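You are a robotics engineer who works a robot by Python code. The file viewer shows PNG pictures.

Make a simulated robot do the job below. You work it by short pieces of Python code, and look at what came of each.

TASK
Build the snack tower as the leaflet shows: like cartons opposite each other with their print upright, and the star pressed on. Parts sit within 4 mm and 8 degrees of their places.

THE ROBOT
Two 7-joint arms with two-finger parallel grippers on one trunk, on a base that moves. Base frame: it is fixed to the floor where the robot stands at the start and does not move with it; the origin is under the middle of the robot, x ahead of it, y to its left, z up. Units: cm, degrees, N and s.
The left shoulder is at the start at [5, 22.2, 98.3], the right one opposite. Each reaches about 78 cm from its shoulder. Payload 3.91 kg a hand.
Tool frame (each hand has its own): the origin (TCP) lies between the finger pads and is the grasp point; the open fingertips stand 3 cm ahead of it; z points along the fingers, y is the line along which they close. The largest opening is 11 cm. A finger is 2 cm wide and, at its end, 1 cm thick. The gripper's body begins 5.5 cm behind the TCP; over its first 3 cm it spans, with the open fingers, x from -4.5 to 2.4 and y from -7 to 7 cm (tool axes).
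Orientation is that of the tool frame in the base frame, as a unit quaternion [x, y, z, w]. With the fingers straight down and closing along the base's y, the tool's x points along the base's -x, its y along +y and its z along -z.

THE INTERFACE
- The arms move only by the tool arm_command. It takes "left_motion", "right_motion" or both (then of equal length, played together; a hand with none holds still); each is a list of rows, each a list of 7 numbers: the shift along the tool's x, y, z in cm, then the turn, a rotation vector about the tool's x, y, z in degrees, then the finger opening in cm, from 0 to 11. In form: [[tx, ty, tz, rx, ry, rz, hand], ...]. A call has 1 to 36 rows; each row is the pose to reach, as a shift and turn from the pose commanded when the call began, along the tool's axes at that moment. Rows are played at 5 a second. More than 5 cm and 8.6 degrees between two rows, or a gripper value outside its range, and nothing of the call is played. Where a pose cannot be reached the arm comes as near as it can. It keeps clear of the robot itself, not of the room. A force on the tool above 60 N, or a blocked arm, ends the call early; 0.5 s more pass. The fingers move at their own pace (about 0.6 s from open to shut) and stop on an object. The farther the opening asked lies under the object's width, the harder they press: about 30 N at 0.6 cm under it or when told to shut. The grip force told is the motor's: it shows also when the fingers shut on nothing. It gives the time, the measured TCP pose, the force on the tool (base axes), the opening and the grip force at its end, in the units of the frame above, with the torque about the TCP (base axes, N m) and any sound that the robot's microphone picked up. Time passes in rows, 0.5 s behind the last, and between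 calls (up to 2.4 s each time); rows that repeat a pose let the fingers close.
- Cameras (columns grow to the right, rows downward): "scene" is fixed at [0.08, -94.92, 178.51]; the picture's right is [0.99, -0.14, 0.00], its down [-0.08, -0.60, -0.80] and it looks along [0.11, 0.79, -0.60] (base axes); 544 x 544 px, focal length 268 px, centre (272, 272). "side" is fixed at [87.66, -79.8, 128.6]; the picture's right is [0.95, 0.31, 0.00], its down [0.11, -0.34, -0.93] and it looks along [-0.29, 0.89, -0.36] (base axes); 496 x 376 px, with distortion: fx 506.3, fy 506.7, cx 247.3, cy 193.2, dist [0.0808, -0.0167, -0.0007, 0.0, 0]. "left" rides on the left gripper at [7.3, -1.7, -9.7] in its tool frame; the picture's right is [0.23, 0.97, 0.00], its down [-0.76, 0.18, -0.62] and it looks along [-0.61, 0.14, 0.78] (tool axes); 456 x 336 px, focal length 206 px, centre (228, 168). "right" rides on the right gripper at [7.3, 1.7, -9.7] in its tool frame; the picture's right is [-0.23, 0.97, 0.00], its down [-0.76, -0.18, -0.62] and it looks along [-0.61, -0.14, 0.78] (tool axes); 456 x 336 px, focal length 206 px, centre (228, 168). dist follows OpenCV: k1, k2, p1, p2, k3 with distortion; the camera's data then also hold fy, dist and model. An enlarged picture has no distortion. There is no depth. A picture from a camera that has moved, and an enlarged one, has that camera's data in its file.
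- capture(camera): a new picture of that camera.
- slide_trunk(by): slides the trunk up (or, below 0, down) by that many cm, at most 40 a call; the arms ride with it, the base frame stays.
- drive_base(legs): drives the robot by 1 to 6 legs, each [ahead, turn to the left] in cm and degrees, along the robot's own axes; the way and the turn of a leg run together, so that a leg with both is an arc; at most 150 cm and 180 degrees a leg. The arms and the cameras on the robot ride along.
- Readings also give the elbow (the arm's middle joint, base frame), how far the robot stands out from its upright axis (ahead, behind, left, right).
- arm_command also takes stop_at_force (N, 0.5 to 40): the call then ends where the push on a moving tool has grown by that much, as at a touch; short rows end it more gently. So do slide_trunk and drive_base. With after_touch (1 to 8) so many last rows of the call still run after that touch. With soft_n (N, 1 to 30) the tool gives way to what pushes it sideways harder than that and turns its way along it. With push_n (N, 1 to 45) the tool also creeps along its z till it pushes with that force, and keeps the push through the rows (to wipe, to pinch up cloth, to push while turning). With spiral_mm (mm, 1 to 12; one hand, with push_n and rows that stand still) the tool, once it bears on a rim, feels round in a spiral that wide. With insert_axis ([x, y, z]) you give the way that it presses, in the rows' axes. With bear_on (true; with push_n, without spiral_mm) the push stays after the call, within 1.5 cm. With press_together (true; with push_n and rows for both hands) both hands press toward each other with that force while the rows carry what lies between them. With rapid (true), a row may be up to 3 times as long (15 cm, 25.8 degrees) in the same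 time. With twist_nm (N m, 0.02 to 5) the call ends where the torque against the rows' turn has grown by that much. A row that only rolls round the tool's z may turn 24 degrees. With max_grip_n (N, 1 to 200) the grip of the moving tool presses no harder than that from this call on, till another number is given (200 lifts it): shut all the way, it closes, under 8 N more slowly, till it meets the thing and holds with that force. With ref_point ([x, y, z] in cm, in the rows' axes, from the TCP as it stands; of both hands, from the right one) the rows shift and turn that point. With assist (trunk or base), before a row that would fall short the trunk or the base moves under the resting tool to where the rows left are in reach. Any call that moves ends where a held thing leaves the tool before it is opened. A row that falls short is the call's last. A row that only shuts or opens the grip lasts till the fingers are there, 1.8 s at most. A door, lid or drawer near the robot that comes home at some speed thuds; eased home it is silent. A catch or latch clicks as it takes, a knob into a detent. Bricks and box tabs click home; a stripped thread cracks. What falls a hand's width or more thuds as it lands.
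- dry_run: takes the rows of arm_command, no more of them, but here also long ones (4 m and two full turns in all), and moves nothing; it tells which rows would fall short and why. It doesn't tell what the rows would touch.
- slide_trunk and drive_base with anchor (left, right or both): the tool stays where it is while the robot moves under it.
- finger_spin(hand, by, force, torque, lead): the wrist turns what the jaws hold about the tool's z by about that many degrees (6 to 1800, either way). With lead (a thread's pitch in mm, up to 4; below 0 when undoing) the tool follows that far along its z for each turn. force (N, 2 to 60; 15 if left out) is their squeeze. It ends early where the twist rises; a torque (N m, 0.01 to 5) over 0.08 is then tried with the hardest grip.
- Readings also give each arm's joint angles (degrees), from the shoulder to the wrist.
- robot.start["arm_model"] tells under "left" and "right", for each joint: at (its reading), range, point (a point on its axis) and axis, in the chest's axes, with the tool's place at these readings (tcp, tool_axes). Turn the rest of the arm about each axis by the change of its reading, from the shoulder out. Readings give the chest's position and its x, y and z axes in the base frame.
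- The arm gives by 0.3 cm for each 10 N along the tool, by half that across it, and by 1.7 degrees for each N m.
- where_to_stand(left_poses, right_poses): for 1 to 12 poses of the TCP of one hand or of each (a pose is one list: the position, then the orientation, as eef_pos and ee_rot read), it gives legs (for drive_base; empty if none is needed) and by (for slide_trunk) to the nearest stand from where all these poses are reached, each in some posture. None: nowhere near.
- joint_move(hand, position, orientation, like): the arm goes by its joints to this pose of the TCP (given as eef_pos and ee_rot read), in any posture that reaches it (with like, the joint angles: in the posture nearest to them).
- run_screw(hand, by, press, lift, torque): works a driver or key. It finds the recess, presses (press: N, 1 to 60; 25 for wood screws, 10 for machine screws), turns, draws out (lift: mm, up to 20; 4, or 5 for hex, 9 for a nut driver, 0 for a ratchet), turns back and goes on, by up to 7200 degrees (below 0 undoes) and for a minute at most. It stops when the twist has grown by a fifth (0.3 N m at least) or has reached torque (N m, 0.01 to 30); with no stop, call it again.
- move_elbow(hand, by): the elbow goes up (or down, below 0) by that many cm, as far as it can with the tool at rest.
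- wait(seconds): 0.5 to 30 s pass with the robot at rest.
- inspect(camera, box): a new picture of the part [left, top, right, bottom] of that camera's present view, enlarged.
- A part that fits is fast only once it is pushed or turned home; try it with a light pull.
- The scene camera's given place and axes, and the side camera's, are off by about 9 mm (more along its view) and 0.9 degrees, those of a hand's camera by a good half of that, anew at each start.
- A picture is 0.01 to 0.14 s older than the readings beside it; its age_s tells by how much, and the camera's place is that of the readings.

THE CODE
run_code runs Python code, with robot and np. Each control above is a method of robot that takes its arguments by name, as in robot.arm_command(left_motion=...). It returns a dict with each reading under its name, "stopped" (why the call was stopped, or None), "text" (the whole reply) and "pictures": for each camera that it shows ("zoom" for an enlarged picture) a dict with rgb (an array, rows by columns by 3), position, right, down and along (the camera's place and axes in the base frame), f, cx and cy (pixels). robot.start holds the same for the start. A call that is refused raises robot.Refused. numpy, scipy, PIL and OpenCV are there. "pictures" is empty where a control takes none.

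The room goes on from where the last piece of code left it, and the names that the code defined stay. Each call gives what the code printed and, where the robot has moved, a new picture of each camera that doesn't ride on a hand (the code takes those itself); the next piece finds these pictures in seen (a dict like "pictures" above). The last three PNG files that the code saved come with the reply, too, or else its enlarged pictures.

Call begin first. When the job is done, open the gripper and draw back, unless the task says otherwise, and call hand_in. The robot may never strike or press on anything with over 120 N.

Request:
begin()

```text
The code runs in /workdir/runs/start0.
time: 0.0
left_eef_pos: [33.58, 22.35, 103.64]
left_ee_rot: [0.0, 1.0, 0.0, 0.0]
left_ft_force: [0.7, -0.2, -0.7]
left_wrist_torque: [0.03, 0.02, -0.01]
left_width: 11.01
left_gripper_force: 0.0
left_joint angles: [-15.2, 136.6, 45.0, 108.3, 139.0, -92.8, 44.9]
left_elbow: [12.32, 41.96, 119.5]
right_eef_pos: [32.61, -10.09, 104.92]
right_ee_rot: [-0.001, 1.0, 0.001, 0.0]
right_ft_force: [0.8, -0.6, 0.5]
right_wrist_torque: [0.0, -0.01, 0.02]
right_width: 11.02
right_gripper_force: 0.0
right_joint angles: [116.3, 30.0, -69.1, 102.9, -57.1, 115.2, -95.1]
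right_elbow: [28.7, -35.42, 110.93]
trunk travel left (down, up): [-22.5, 25.7]
robot x, y, heading: [-0.09, -0.2, -0.0]
stands out: [38.4, 29.3, 49.1, 42.1]
chest position: [-0.02, -0.07, 98.29]
chest axes: [[1.0, 0.0, 0.0], [0.0, 1.0, 0.0], [0.0, 0.0, 1.0]]
at 0 s; pictures: scene, side
```

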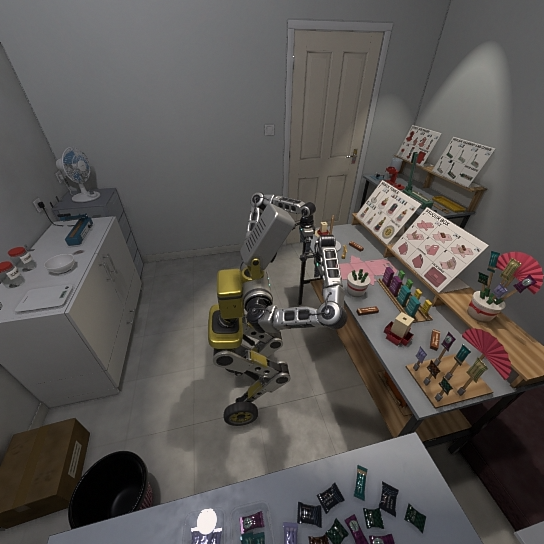

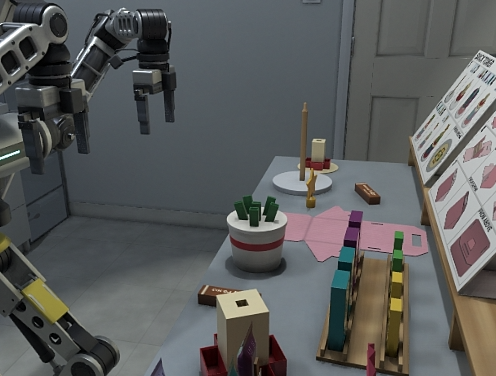

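```python
from PIL import Image
import cv2, json
def save(p,name,scale=1):
    im=Image.fromarray(np.asarray(p['rgb']).astype(np.uint8))
    if scale!=1: im=im.resize((int(im.width*scale),int(im.height*scale)),Image.LANCZOS)
    im.save(name)
r=robot.inspect(camera='scene',box=[345,170,435,260]); save(r['pictures']['zoom'],'a.png'); print(r['text'])
r=robot.inspect(camera='scene',box=[300,200,460,360]); save(r['pictures']['zoom'],'b.png')
r=robot.inspect(camera='side',box=[250,80,400,230]); save(r['pictures']['zoom'],'c.png')
print({k:v for k,v in r['pictures']['zoom'].items() if k!='rgb'}, r['pictures']['zoom']['rgb'].shape)
print(robot.start.keys())
print(robot.start['arm_model'])
```

```text
6.05 times; it has an f, cx and cy of its own
{'position': array([ 87.66, -79.8 , 128.6 ]), 'right': array([0.9517, 0.3071, 0.    ]), 'down': array([ 0.1095, -0.3393, -0.9343]), 'along': array([-0.2869,  0.8891, -0.3566]), 'f': 1271.2, 'cx': 54.2, 'cy': 282.7, 'age_s': 0.113} (375, 496, 3)
dict_keys(['stopped', 'text', 'time', 'left_eef_pos', 'left_ee_rot', 'left_ft_force', 'left_wrist_torque', 'left_width', 'left_gripper_force', 'left_joint angles', 'left_elbow', 'right_eef_pos', 'right_ee_rot', 'right_ft_force', 'right_wrist_torque', 'right_width', 'right_gripper_force', 'right_joint angles', 'right_elbow', 'trunk travel left (down, up)', 'robot x, y, heading', 'stands out', 'chest position', 'chest axes', 'pictures', 'arm_model'])
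{'left': {'at': [-15.25, 136.57, 45.05, 108.26, 139.0, -92.82, 44.86], 'range': [[-66.0, 170.0], [-23.0, 147.0], [-147.0, 147.0], [2.0, 144.0], [-164.0, 164.0], [-115.0, 115.0], [-172.0, 172.0]], 'point': [[5.0, 15.78, 0.0], [5.0, 22.22, 0.0], [6.71, 28.36, 6.25], [12.3, 41.66, 21.42], [19.71, 36.16, 23.38], [33.59, 22.38, 24.36], [33.6, 22.38, 18.86]], 'axis': [[0.0, -1.0, 0.0], [0.9648, 0.0, -0.263], [-0.191, -0.6875, -0.7006], [0.555, 0.5131, -0.6548], [-0.709, 0.7034, -0.0498], [-0.7043, -0.7099, -0.0006], [-0.0008, 0.0, 1.0]], 'slides': [False, False, False, False, False, False, False], 'tcp': [33.61, 22.38, 5.36], 'tool_axes': [[-1.0, -0.0015, -0.0008], [-0.0015, 1.0, 0.0], [0.0008, 0.0, -1.0]]}, 'right': {'at': [116.27, 30.0, -69.14, 102.93, -57.09, 115.16, -95.1], 'range': [[-66.0, 170.0], [-23.0, 147.0], [-147.0, 147.0], [2.0, 144.0], [-164.0, 164.0], [-115.0, 115.0], [-172.0, 172.0]], 'point': [[5.0, -15.78, 0.0], [5.0, -22.22, 0.0], [11.93, -26.69, 3.42], [28.63, -35.49, 12.46], [31.01, -27.8, 17.38], [32.6, -10.16, 25.74], [32.6, -10.15, 20.24]], 'axis': [[0.0, -1.0, 0.0], [0.4426, 0.0, -0.8967], [0.7766, -0.5, 0.3833], [-0.5733, -0.3084, 0.7591], [0.081, 0.9006, 0.4271], [-0.996, 0.0895, 0.0], [0.0001, 0.002, -1.0]], 'slides': [False, False, False, False, False, False, False], 'tcp': [32.6, -10.12, 6.74], 'tool_axes': [[-1.0, 0.0006, -0.0001], [0.0006, 1.0, 0.002], [0.0001, 0.002, -1.0]]}}
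at 0 s; pictures: a.png, b.png, c.png
```

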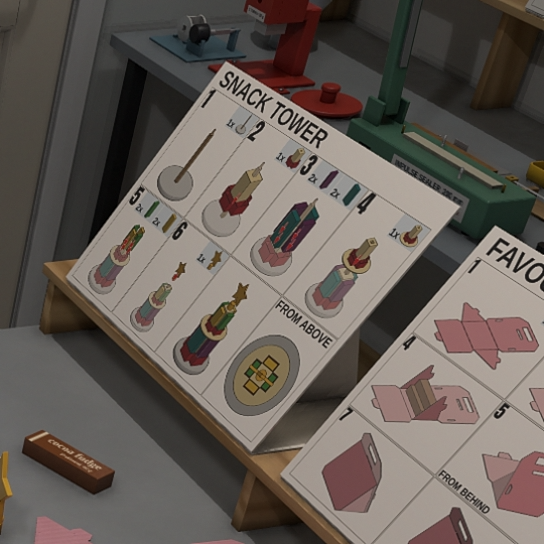

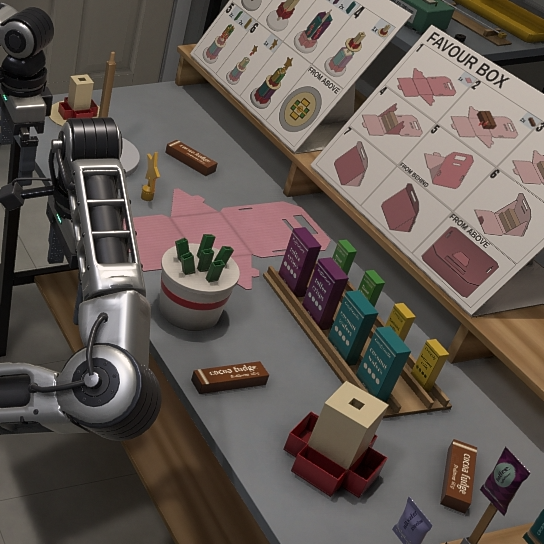

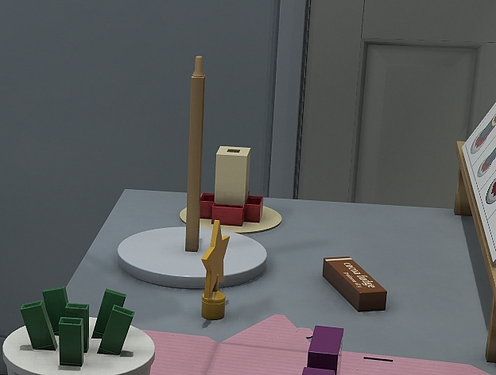

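```python
r=robot.capture(camera='left'); save(r['pictures']['left'],'a.png',2); print({k:v for k,v in r['pictures']['left'].items() if k!='rgb'})
r=robot.capture(camera='right'); save(r['pictures']['right'],'b.png',2); print({k:v for k,v in r['pictures']['right'].items() if k!='rgb'})
r=robot.inspect(camera='scene',box=[352,178,422,248]); save(r['pictures']['zoom'],'c.png',2)
```

```text
{'position': array([ 26.29,  20.67, 113.29]), 'right': array([-2.284e-01,  9.736e-01, -9.000e-04]), 'down': array([0.7608, 0.179 , 0.6238]), 'along': array([ 0.6075,  0.1417, -0.7816]), 'f': 205.5, 'cx': 228.0, 'cy': 168.0, 'age_s': 0.015}
{'position': array([ 25.29,  -8.4 , 114.82]), 'right': array([0.2292, 0.9734, 0.0028]), 'down': array([ 0.7611, -0.181 ,  0.6228]), 'along': array([ 0.6067, -0.1406, -0.7824]), 'f': 205.5, 'cx': 228.0, 'cy': 168.0, 'age_s': 0.04}
at 0 s; pictures: a.png, b.png, c.png
```

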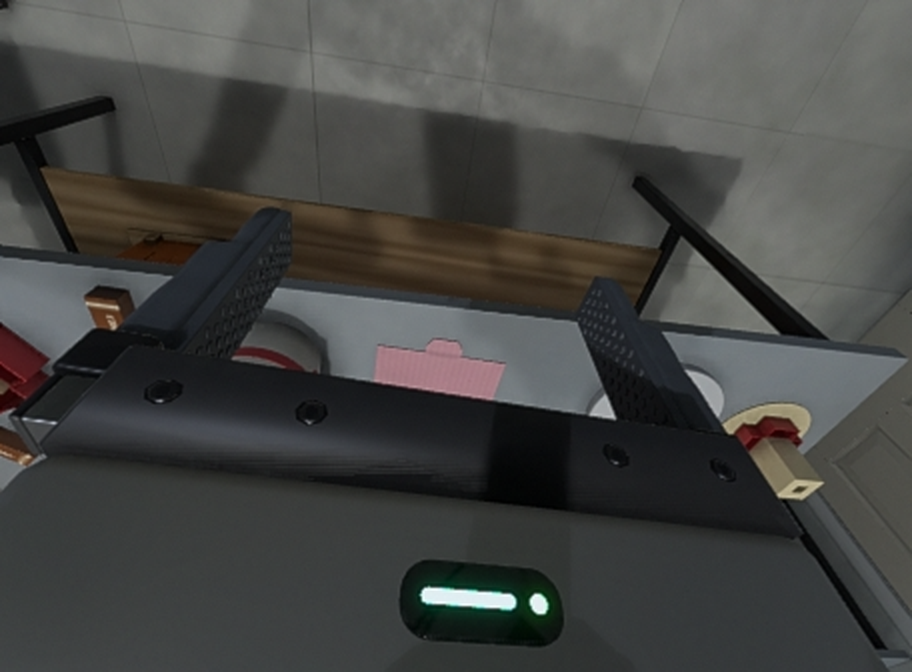

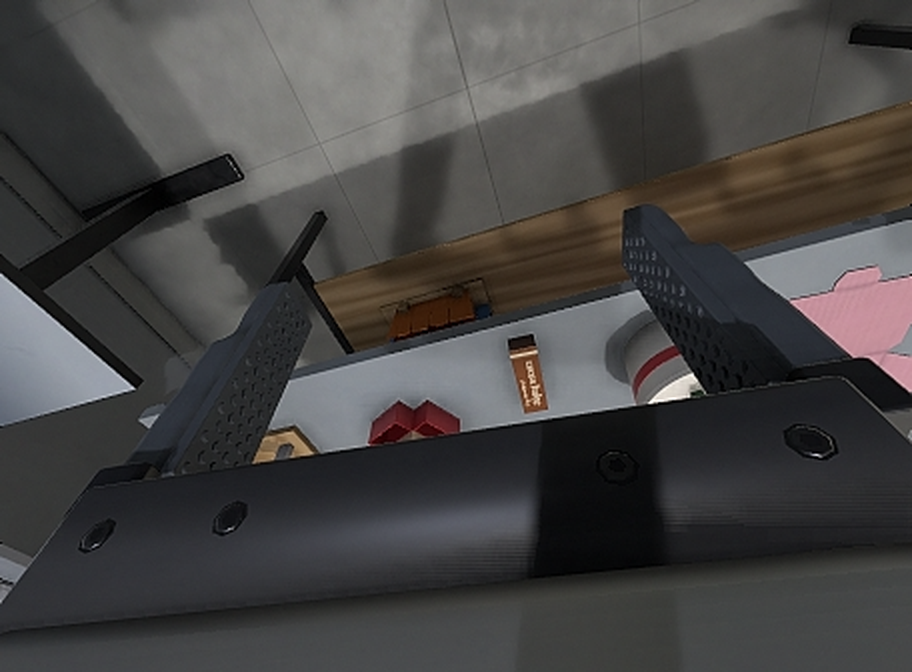

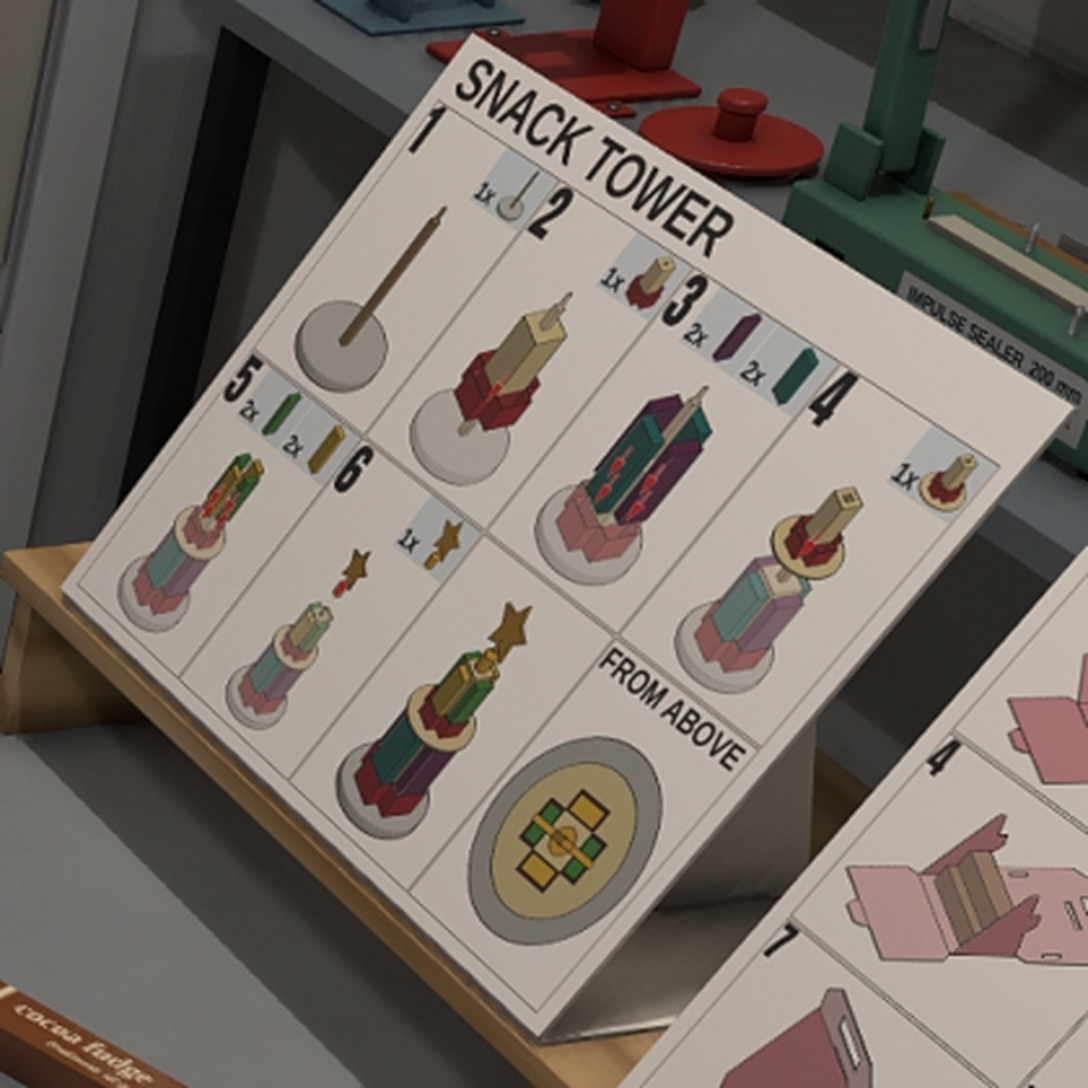

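```python
from scipy.spatial.transform import Rotation as Rot, Slerp
np.set_printoptions(precision=3,suppress=True,linewidth=150)
def ray(p,u,v):
    if 'dist' in p and p['dist'] is not None:
        K=np.array([[p['f'],0,p['cx']],[0,p.get('fy',p['f']),p['cy']],[0,0,1.]])
        x,y=cv2.undistortPoints(np.array([[[u,v]]],float),K,np.array(p['dist'],float))[0,0]
    else:
        x=(u-p['cx'])/p['f']; y=(v-p['cy'])/p['f']
    d=np.array(p['along'])+x*np.array(p['right'])+y*np.array(p['down'])
    return np.array(p['position'],float), d/np.linalg.norm(d)
def proj(p,X):
    d=np.array(X,float)-np.array(p['position'])
    z=d@np.array(p['along'])
    return np.stack([p['cx']+p['f']*(d@np.array(p['right']))/z, p['cy']+p['f']*(d@np.array(p['down']))/z],-1)
def tri(*rays):
    A=np.zeros((3,3));b=np.zeros(3)
    for o,d in rays:
        M=np.eye(3)-np.outer(d,d);A+=M;b+=M@o
    X=np.linalg.solve(A,b)
    return X,[round(float(np.linalg.norm(np.cross(X-o,d))),2) for o,d in rays]
def onz(p,u,v,z):
    o,d=ray(p,u,v); return o+d*(z-o[2])/d[2]
def zoom(cam,box):
    return robot.inspect(camera=cam,box=[int(b) for b in box])['pictures']['zoom']
def cap(cam):
    return robot.capture(camera=cam)['pictures'][cam]
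z1=zoom('scene',[300,200,460,360]); z2=zoom('side',[250,80,400,230])
print('pole top',tri(ray(z1,112,53),ray(z2,199,57)))
print('upper tier top',tri(ray(z1,81,77),ray(z2,233,150)))
print('star base',tri(ray(z1,149,196),ray(z2,213,315)))
z3=zoom('side',[170,180,440,376]); save(z3,'a.png',2)
z4=zoom('scene',[370,255,440,355]); save(z4,'b.png',2)
z5=zoom('scene',[305,210,365,270]); save(z5,'c.png',2)
```

```text
pole top (array([ 60.431,  58.014, 102.824]), [1.01, 1.01])
upper tier top (array([61.666, 76.935, 87.964]), [1.4, 1.4])
star base (array([66.208, 42.947, 79.188]), [1.39, 1.39])
at 0 s; pictures: a.png, b.png, c.png
```

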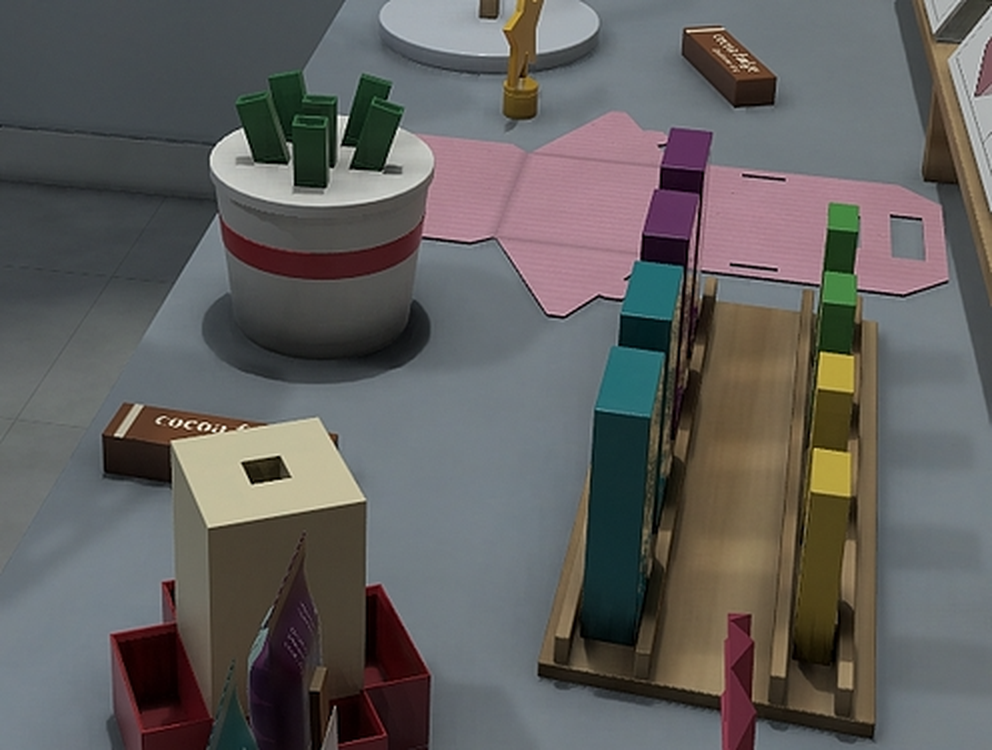

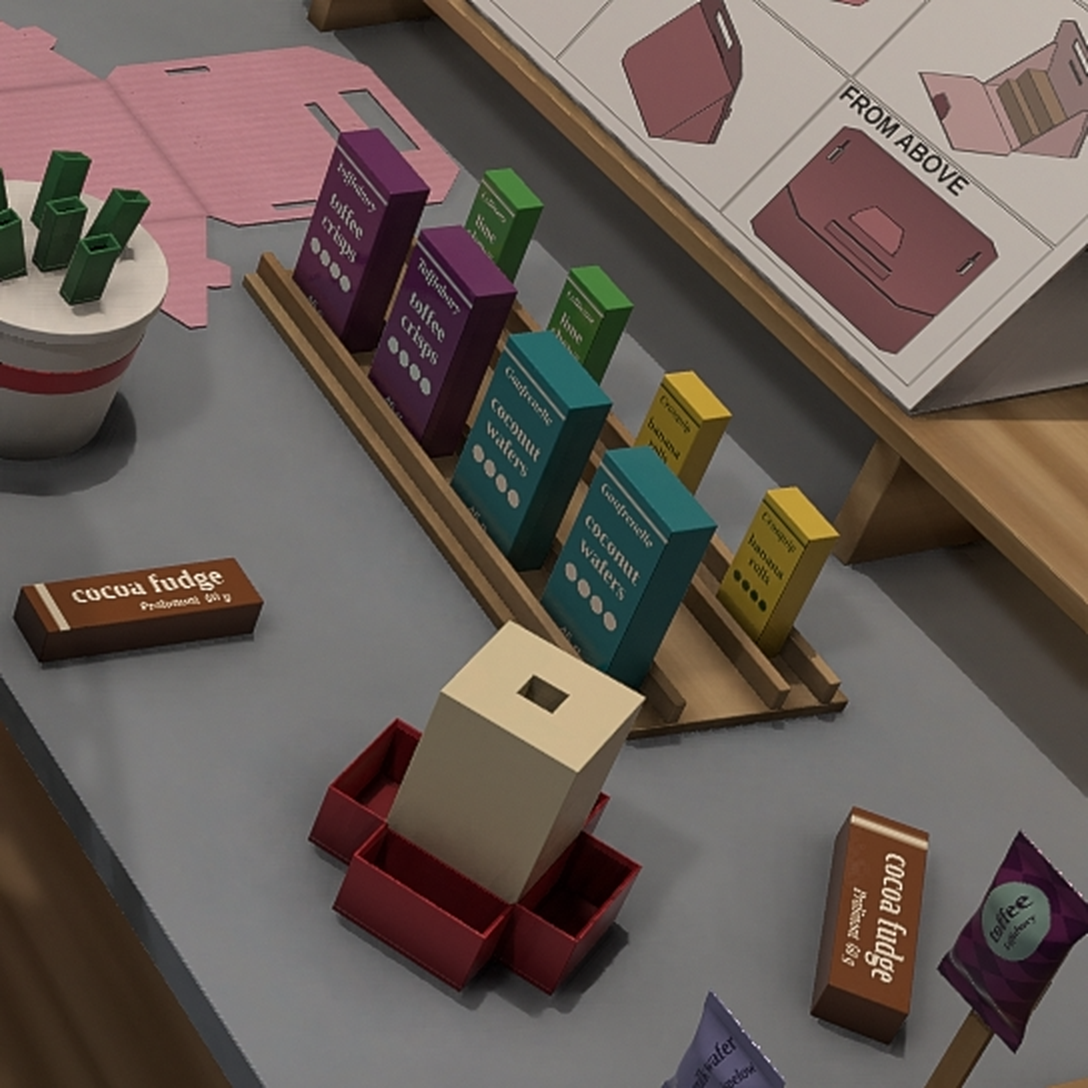

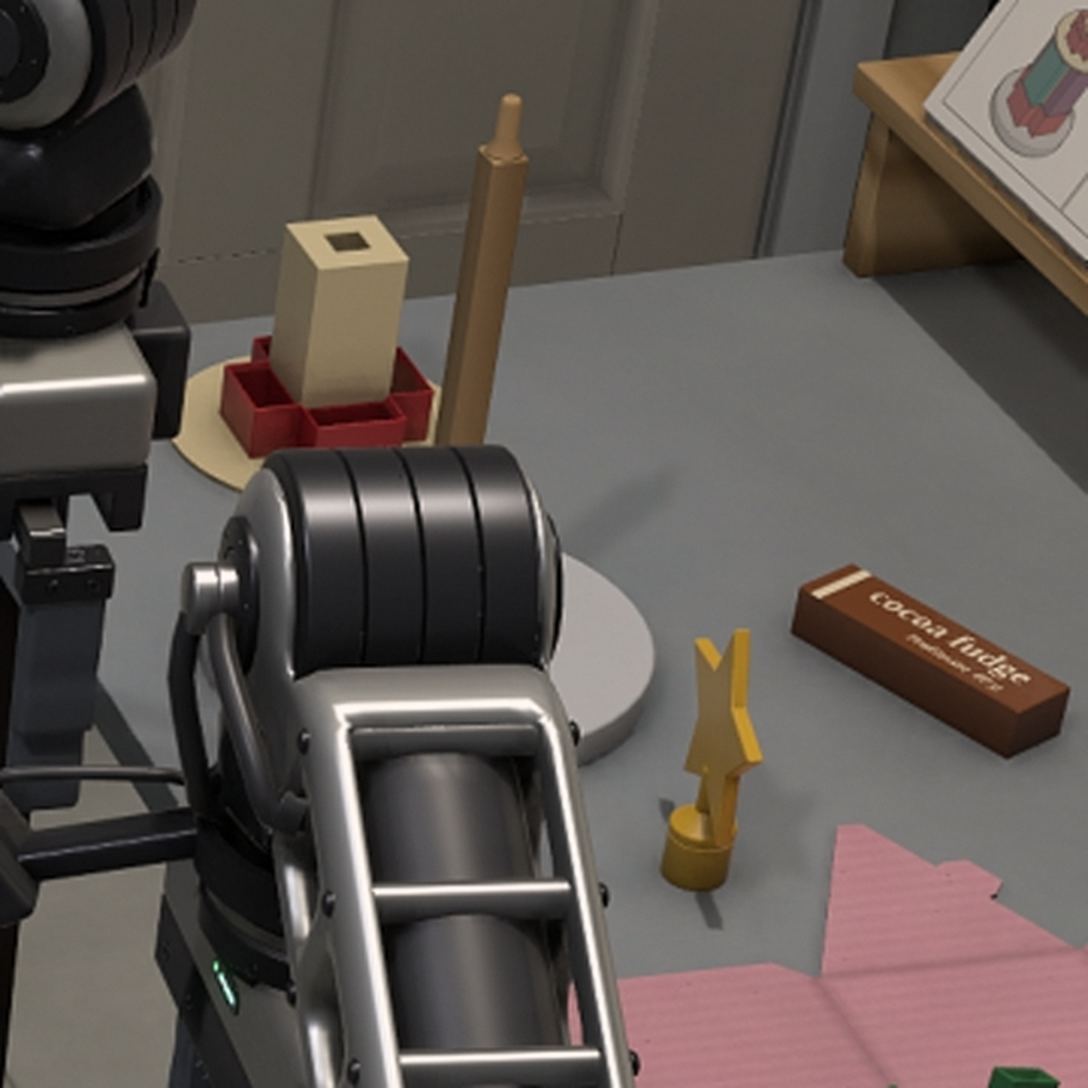

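```python
def S(p,u,v,s=2): return ray(p,u/s,v/s)
print('lower tier top hole',tri(S(z3,265,468),S(z4,543,693)))
print('teal2 top near-left',tri(S(z3,596,409),S(z4,677,530)))
print('rack corner near right bottom',tri(S(z3,874,733),S(z4,846,710)))
print('purple1 top far-left',tri(S(z3,669,129),S(z4,338,131)))
print('yellow2 top near right',tri(S(z3,851,497),S(z4,839,535)))
print('green1 top far left',tri(S(z3,829,204),S(z4,482,171)))
sc=cap('scene')
for uv in [(311,280),(420,417),(352,224),(510,395),(316,226)]:
    print(uv,onz(sc,*uv,78))
z=zoom('scene',[190,250,450,470]); save(z,'a.png',2)
```

```text
lower tier top hole (array([ 68.857, -22.415,  90.458]), [1.07, 1.07])
teal2 top near-left (array([ 79.868, -13.889,  90.07 ]), [1.04, 1.04])
rack corner near right bottom (array([ 91.744, -14.994,  78.194]), [1.06, 1.06])
purple1 top far-left (array([79.1  , 15.84 , 90.121]), [1.07, 1.07])
yellow2 top near right (array([ 89.88 , -12.069,  86.812]), [0.99, 0.99])
green1 top far left (array([87.752, 15.53 , 86.988]), [1.01, 1.01])
(311, 280) [40.429 26.409 78.   ]
(420, 417) [ 59.585 -56.565  78.   ]
(352, 224) [92.19  93.406 78.   ]
(510, 395) [ 98.87 -53.65  78.  ]
(316, 226) [62.03  93.995 78.   ]
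at 0 s; pictures: a.png
```

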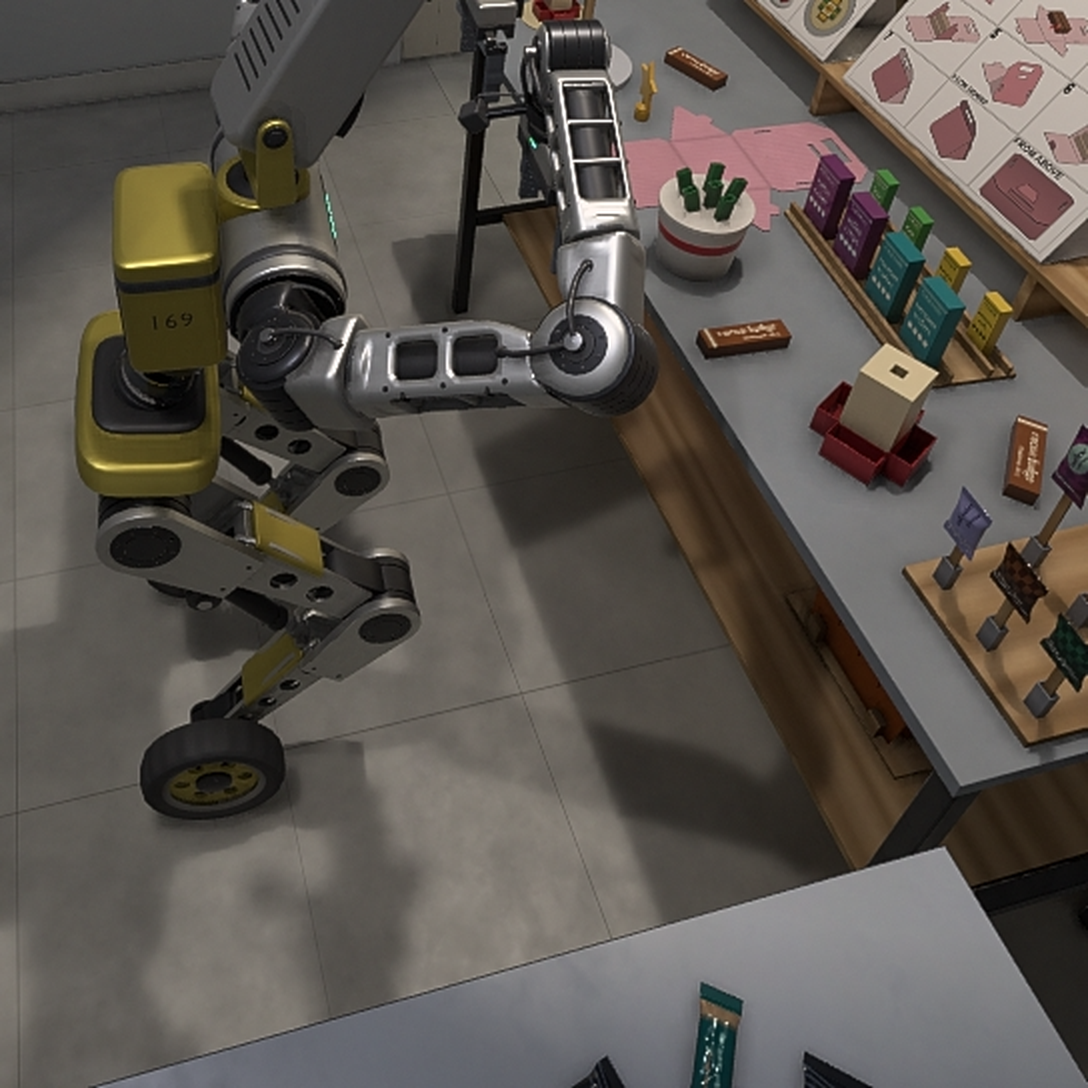

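```python
ST=dict(robot.start)
def upd(r):
    for k,v in r.items():
        if k not in('pictures',): ST[k]=v
    return r
def pose(h):
    return np.array(ST[h+'_eef_pos'],float), Rot.from_quat(ST[h+'_ee_rot'])
def ori(yaw,pitch,roll=0):
    "tool z heads along yaw, pitch down; camera (+x) on top for roll=0"
    y,p=np.radians([yaw,pitch])
    z=np.array([np.cos(p)*np.cos(y),np.cos(p)*np.sin(y),-np.sin(p)])
    x=np.array([np.sin(p)*np.cos(y),np.sin(p)*np.sin(y),np.cos(p)])
    return Rot.from_matrix(np.stack([x,np.cross(z,x),z],1))*Rot.from_euler('z',roll,degrees=True)
def stat(h=None):
    for hh in ([h] if h else ['left','right']):
        print(hh,'p',np.array(ST[hh+'_eef_pos']),'q',np.array(ST[hh+'_ee_rot']),'F',ST[hh+'_ft_force'],'w',ST[hh+'_width'],'g',ST[hh+'_gripper_force'],'J',ST[hh+'_joint angles'],'elb',ST[hh+'_elbow'])
    print('base',ST['robot x, y, heading'],'chest',ST['chest position'],'out',ST['stands out'],'stopped',ST.get('stopped'),'t',ST['time'])
AM=robot.start['arm_model']
def fk(h,q):
    m=AM[h]; R=np.eye(3); t=np.zeros(3); pts=[]
    for i in range(7):
        a=np.array(m['axis'][i]); a=a/np.linalg.norm(a); p=np.array(m['point'][i])
        pts.append(R@p+t)
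        Ri=Rot.from_rotvec(a*np.radians(q[i]-m['at'][i])).as_matrix()
        t=R@(p-Ri@p)+t; R=R@Ri
    return R@np.array(m['tcp'])+t, R@np.array(m['tool_axes']).T, np.array(pts)
r=upd(robot.slide_trunk(by=12)); print(r['text'])
lp=cap('left'); rp=cap('right')
save(lp,'a.png',2); save(rp,'b.png',2)
```

```text
time: 2.0
left_eef_pos: [33.63, 22.33, 115.66]
left_ee_rot: [0.0, 1.0, 0.0, 0.0]
left_ft_force: [0.1, -0.6, 0.5]
left_wrist_torque: [-0.05, 0.01, -0.01]
left_width: 11.01
left_gripper_force: 0.1
left_joint angles: [-15.4, 136.5, 45.2, 108.4, 138.9, -92.8, 45.0]
left_elbow: [12.3, 41.39, 131.71]
right_eef_pos: [32.64, -10.07, 116.94]
right_ee_rot: [0.0, 1.0, 0.001, 0.0]
right_ft_force: [0.3, 0.6, -0.2]
right_wrist_torque: [0.03, 0.01, 0.02]
right_width: 11.02
right_gripper_force: 0.0
right_joint angles: [116.2, 30.1, -69.3, 103.1, -57.1, 115.0, -95.1]
right_elbow: [28.79, -35.81, 122.69]
trunk travel left (down, up): [-34.5, 13.7]
robot x, y, heading: [-0.09, -0.2, -0.0]
stands out: [38.4, 29.3, 49.1, 42.1]
chest position: [-0.03, 0.03, 110.35]
chest axes: [[1.0, 0.0, -0.0001], [0.0, 1.0, 0.0], [0.0001, 0.0, 1.0]]
at 2 s; pictures: scene, side, a.png, b.png
```

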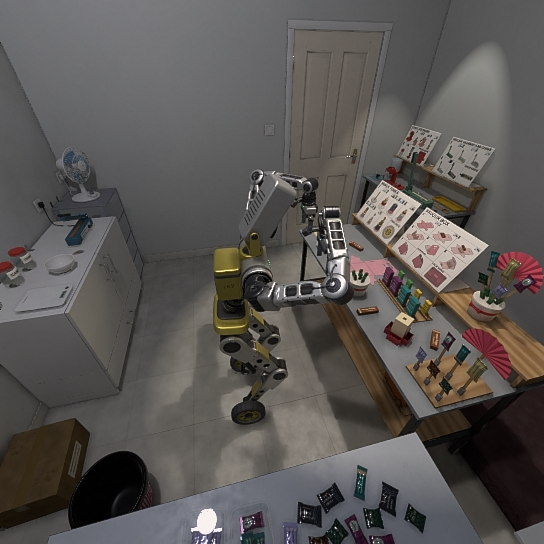

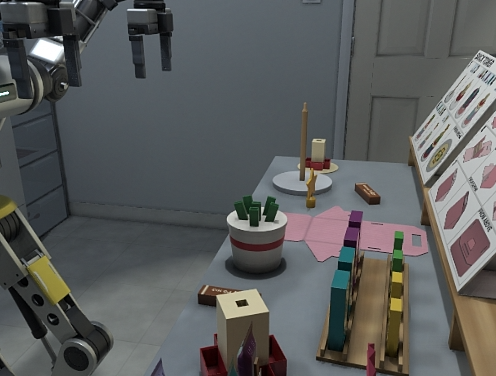

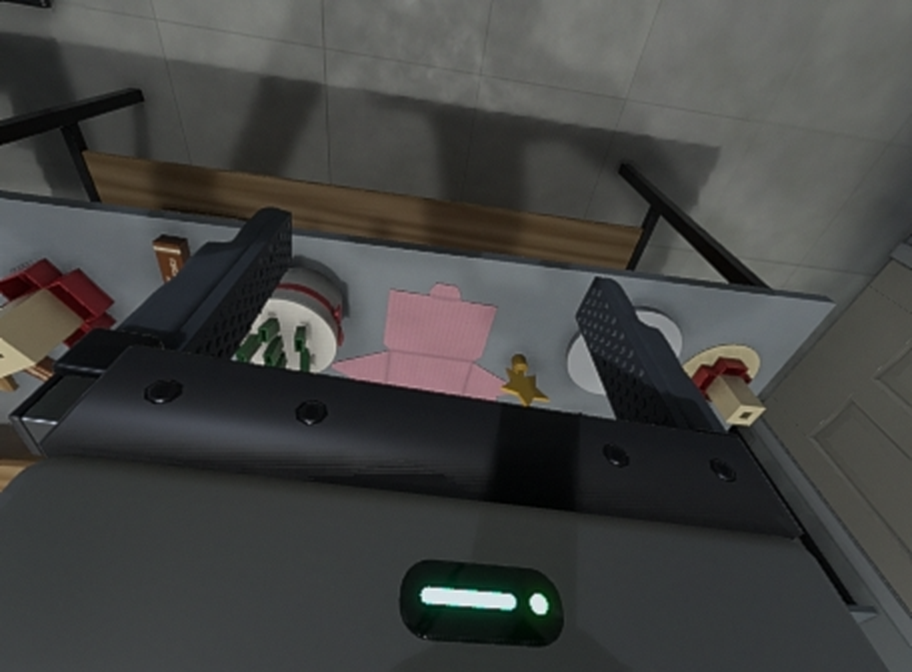

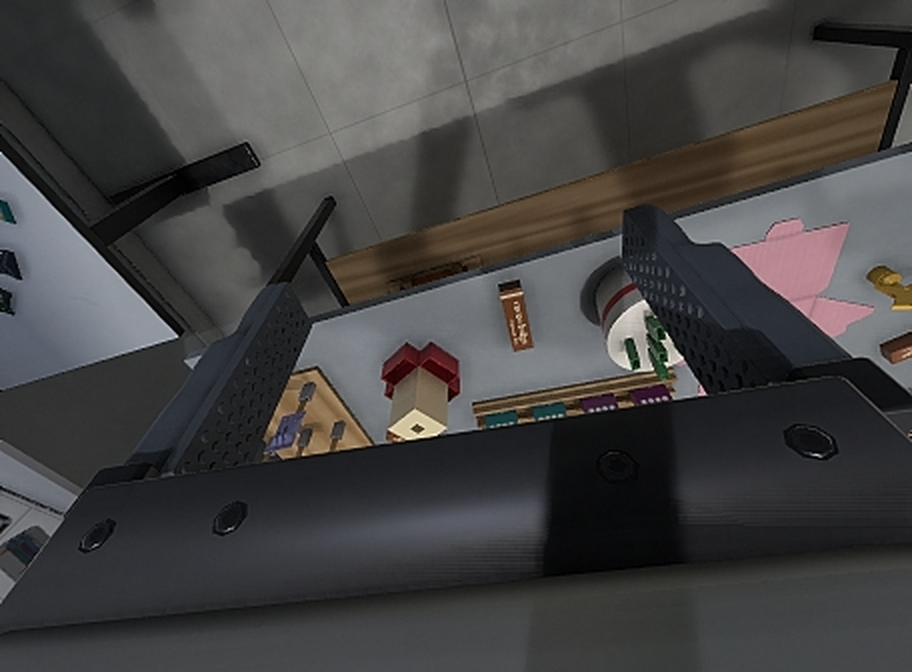

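```python
from scipy.optimize import least_squares
def chest():
    return np.array(ST['chest position'],float), np.array(ST['chest axes'],float).T
def mkchest(x,y,hd,z):
    return np.array([x,y,z],float), Rot.from_euler('z',hd,degrees=True).as_matrix()
def ik(h,pos,R,q0=None,ch=None,wq=0.002,margin=6):
    c,C=ch if ch is not None else chest()
    pt=C.T@(np.array(pos)-c); Rt=C.T@R.as_matrix()
    rg=np.array(AM[h]['range']); lo=rg[:,0]+margin; hi=rg[:,1]-margin
    q0=np.array(ST[h+'_joint angles'] if q0 is None else q0,float); q0=np.clip(q0,lo+.1,hi-.1)
    def f(q):
        p,Rm,_=fk(h,q)
        return np.r_[p-pt, 20*Rot.from_matrix(Rm@Rt.T).as_rotvec(), wq*(q-q0)]
    s=least_squares(f,q0,bounds=(lo,hi),max_nfev=60)
    p,Rm,pts=fk(h,s.x)
    return s.x, float(np.linalg.norm(s.fun[:6])), (C@pts.T).T+c
def iks(h,pos,R,ch=None,n=14,seed=0):
    rs=np.random.RandomState(seed); rg=np.array(AM[h]['range']); out=[]
    for i in range(n):
        q0=None if i==0 else rs.uniform(rg[:,0],rg[:,1])*0.8
        q,e,pts=ik(h,pos,R,q0,ch,wq=0.0005)
        if e<0.2: out.append((q,pts[3]))
    return out
for h,p,R in [('left',[42,30,118],ori(20,15)),('right',[42,-20,118],ori(0,25))]:
    print(h)
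    for q,e in iks(h,p,R): print(q.round(0),e.round(0))
```

```text
left
right
[  95.   55.  -53.  137. -123.  100.   67.] [ 23. -46. 113.]
[  -3.  135.   35.  137. -109.   53.   90.] [  8. -43. 132.]
[  90.   53.  -47.  137.   55. -103. -115.] [ 24. -45. 112.]
[  2. 141.  29. 137.  72. -46. -87.] [  6. -40. 134.]
[  82.   48.  -39.  137.   51. -109. -119.] [ 26. -43. 109.]
[  82.   48.  -39.  137.   51. -109. -119.] [ 26. -43. 109.]
[  82.   48.  -39.  137.   51. -109. -119.] [ 26. -43. 109.]
[  2. 140.  29. 137.  72. -47. -87.] [  6. -41. 134.]
[  91.   53.  -48.  137.   55. -103. -114.] [ 24. -45. 112.]
[  83.   48.  -39.  137. -128.  108.   61.] [ 26. -44. 109.]
at 2 s; pictures: none, as the robot has not moved
```

```python
for h,p,R in [('left',[56,36,118],ori(15,15)),('right',[56,-18,116],ori(0,25))]:
    print(h)
    for q,e in iks(h,p,R,n=24): print(q.round(0),e.round(0))
```

```text
left
[-17. 133.  19. 110.  43. -42. -82.] [ 13.  43. 130.]
[  62.   52.  -25.  110. -154.   82.   40.] [ 23.  45. 103.]
[ 58.  -1.  18. 110.  -9. -90. 166.] [31. 22. 96.]
[ 62.  -9.  25. 110. -16. -88. 157.] [32. 18. 98.]
[  72.   60.  -42.  110.   32.  -77. -131.] [ 21.  47. 107.]
[  72.   60.  -41.  110.   32.  -77. -131.] [ 21.  47. 107.]
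[  54.   26.   -1.  110.   10.  -90. -166.] [28. 35. 96.]
[  62.   51.  -25.  110.   26.  -82. -141.] [ 23.  45. 103.]
[  73.   61.  -42.  110.   32.  -76. -130.] [ 20.  48. 107.]
[-18. 132.  21. 110.  43. -43. -84.] [ 13.  44. 129.]
[  80.   64.  -52.  110.   34.  -74. -126.] [ 20.  48. 109.]
[  63.   53.  -28.  110. -153.   81.   41.] [ 22.  46. 104.]
[  54.   26.   -1.  110.   10.  -90. -166.] [28. 35. 96.]
[-14. 141.  11. 110.  41. -37. -73.] [ 13.  41. 132.]
[-25. 124.  33. 110.  43. -50. -94.] [ 14.  46. 125.]
[-14. 141.  11. 110.  41. -37. -73.] [ 13.  41. 132.]
[ 66. -17.  33. 110. -21. -85. 148.] [ 32.  15. 100.]
right
[  93.   45.  -66.  110. -137.   82.   60.] [ 27. -42. 112.]
[  88.   43.  -60.  110. -139.   85.   57.] [ 28. -41. 111.]
[  80.   39.  -50.  110.   36.  -89. -129.] [ 29. -40. 108.]
[  92.   44.  -65.  110.   43.  -83. -121.] [ 27. -42. 112.]
[  60.   10.  -16.  110.    8. -103. -161.] [ 31. -27.  98.]
[  68.   27.  -32.  110.   25.  -98. -143.] [ 31. -35. 102.]
[  83.   40.  -53.  110. -142.   88.   53.] [ 29. -40. 109.]
[  66.   24.  -29.  110. -158.   99.   34.] [ 31. -33. 101.]
[  88.   43.  -60.  110.   41.  -85. -124.] [ 28. -41. 110.]
[  89.   43.  -61.  110. -139.   84.   57.] [ 28. -41. 111.]
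[  66.   24.  -29.  110. -158.   99.   34.] [ 31. -33. 101.]
[  94.   45.  -68.  110. -136.   81.   61.] [ 27. -42. 113.]
[  80.   39.  -50.  110.   36.  -89. -129.] [ 29. -40. 108.]
[-37. 141.  50. 110.  59. -51. -94.] [ 20. -40. 129.]
at 2 s; pictures: none, as the robot has not moved
```

```python
def jm(h,p,R,like=None):
    kw={} if like is None else {'like':[float(x) for x in like]}
    r=upd(robot.joint_move(hand=h,position=[float(x) for x in p],orientation=[float(x) for x in R.as_quat()],**kw))
    stat(h); return r
jm('left',[54,34,120],ori(15,15),[72,60,-42,110,-148,77,49])
jm('right',[54,-18,118],ori(0,25),[88,43,-60,110,-139,85,57])
lp=cap('left'); rp=cap('right')
save(lp,'a.png',2); save(rp,'b.png',2)
```

```text
left p [ 54.01  33.94 119.95] q [ 0.786  0.103  0.605 -0.08 ] F [0.3, -0.1, -0.1] w 11.01 g 0.1 J [-14.6, 131.4, 23.8, 114.3, -132.2, 47.9, 92.7] elb [11.88, 44.19, 129.36]
base [-0.09, -0.2, -0.0] chest [-0.04, 0.04, 110.39] out [58.7, 29.3, 51.5, 42.1] stopped None t 8.4
right p [ 53.95 -18.12 118.09] q [0.845 0.001 0.535 0.   ] F [-0.5, 0.9, 0.4] w 11.02 g 0.0 J [115.6, 48.3, -88.8, 112.7, -125.8, 75.1, 69.0] elb [24.34, -43.23, 119.54]
base [-0.09, -0.2, -0.0] chest [-0.04, 0.03, 110.3] out [58.7, 29.3, 51.4, 49.0] stopped None t 12.2
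at 12 s; pictures: scene, side, a.png, b.png
```

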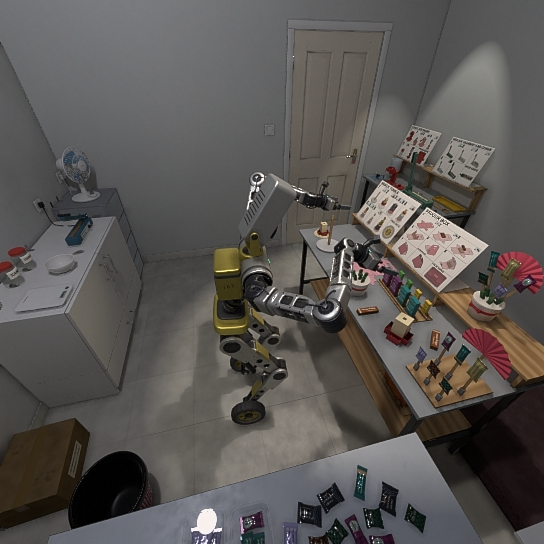

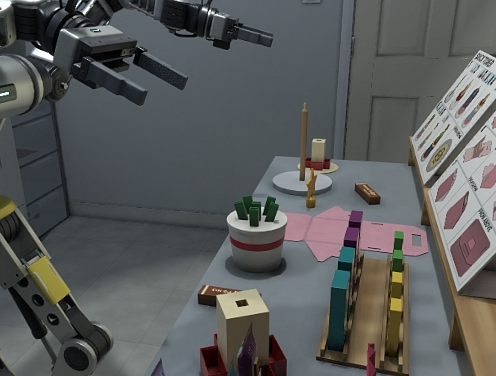

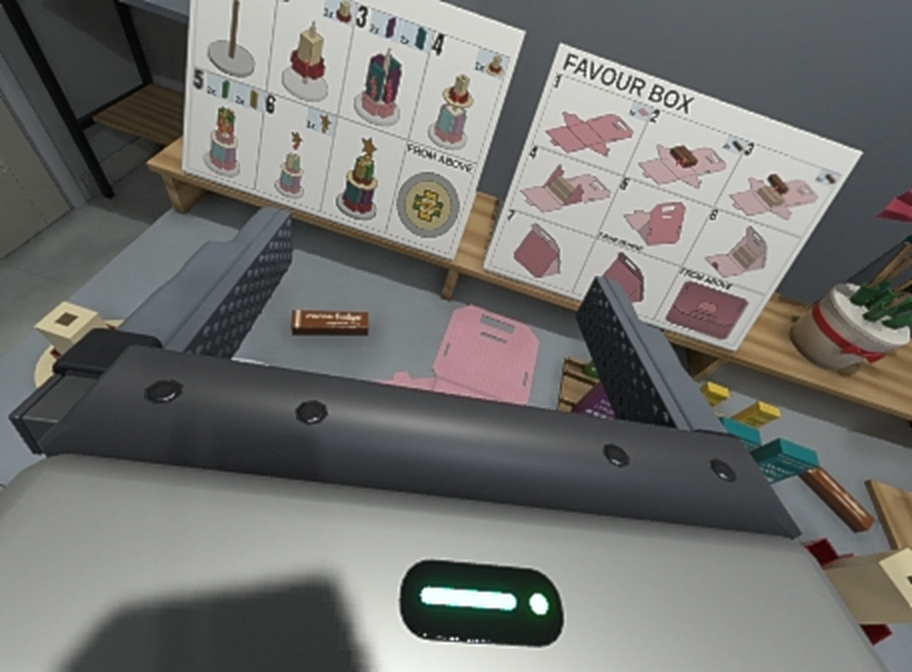

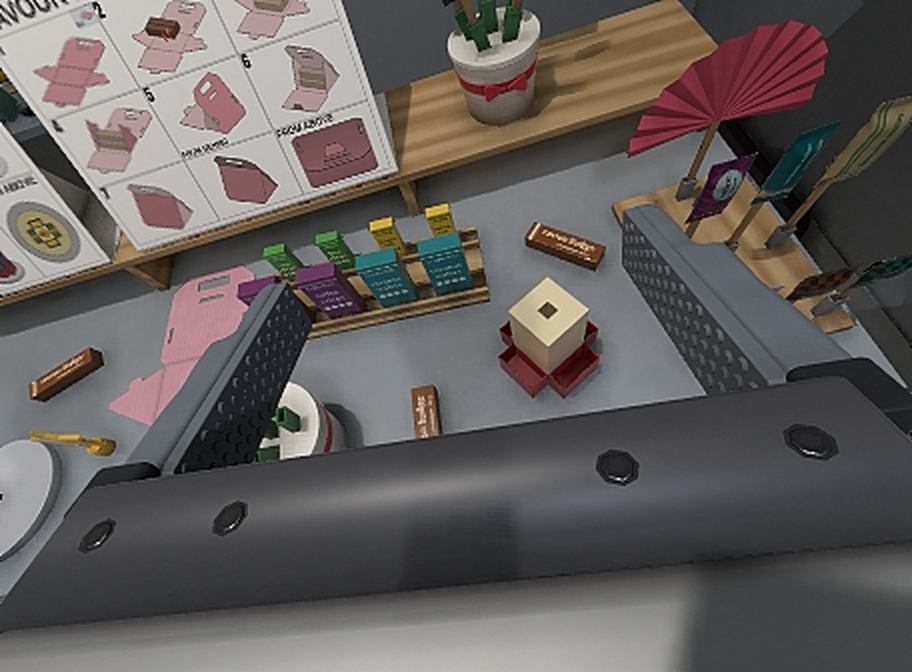

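```python
save(zoom('left',[85,0,185,74]),'a.png',2)
save(zoom('left',[165,0,265,74]),'b.png',2)
save(zoom('left',[150,58,250,132]),'c.png',2)
```

```text
at 12 s; pictures: a.png, b.png, c.png
```

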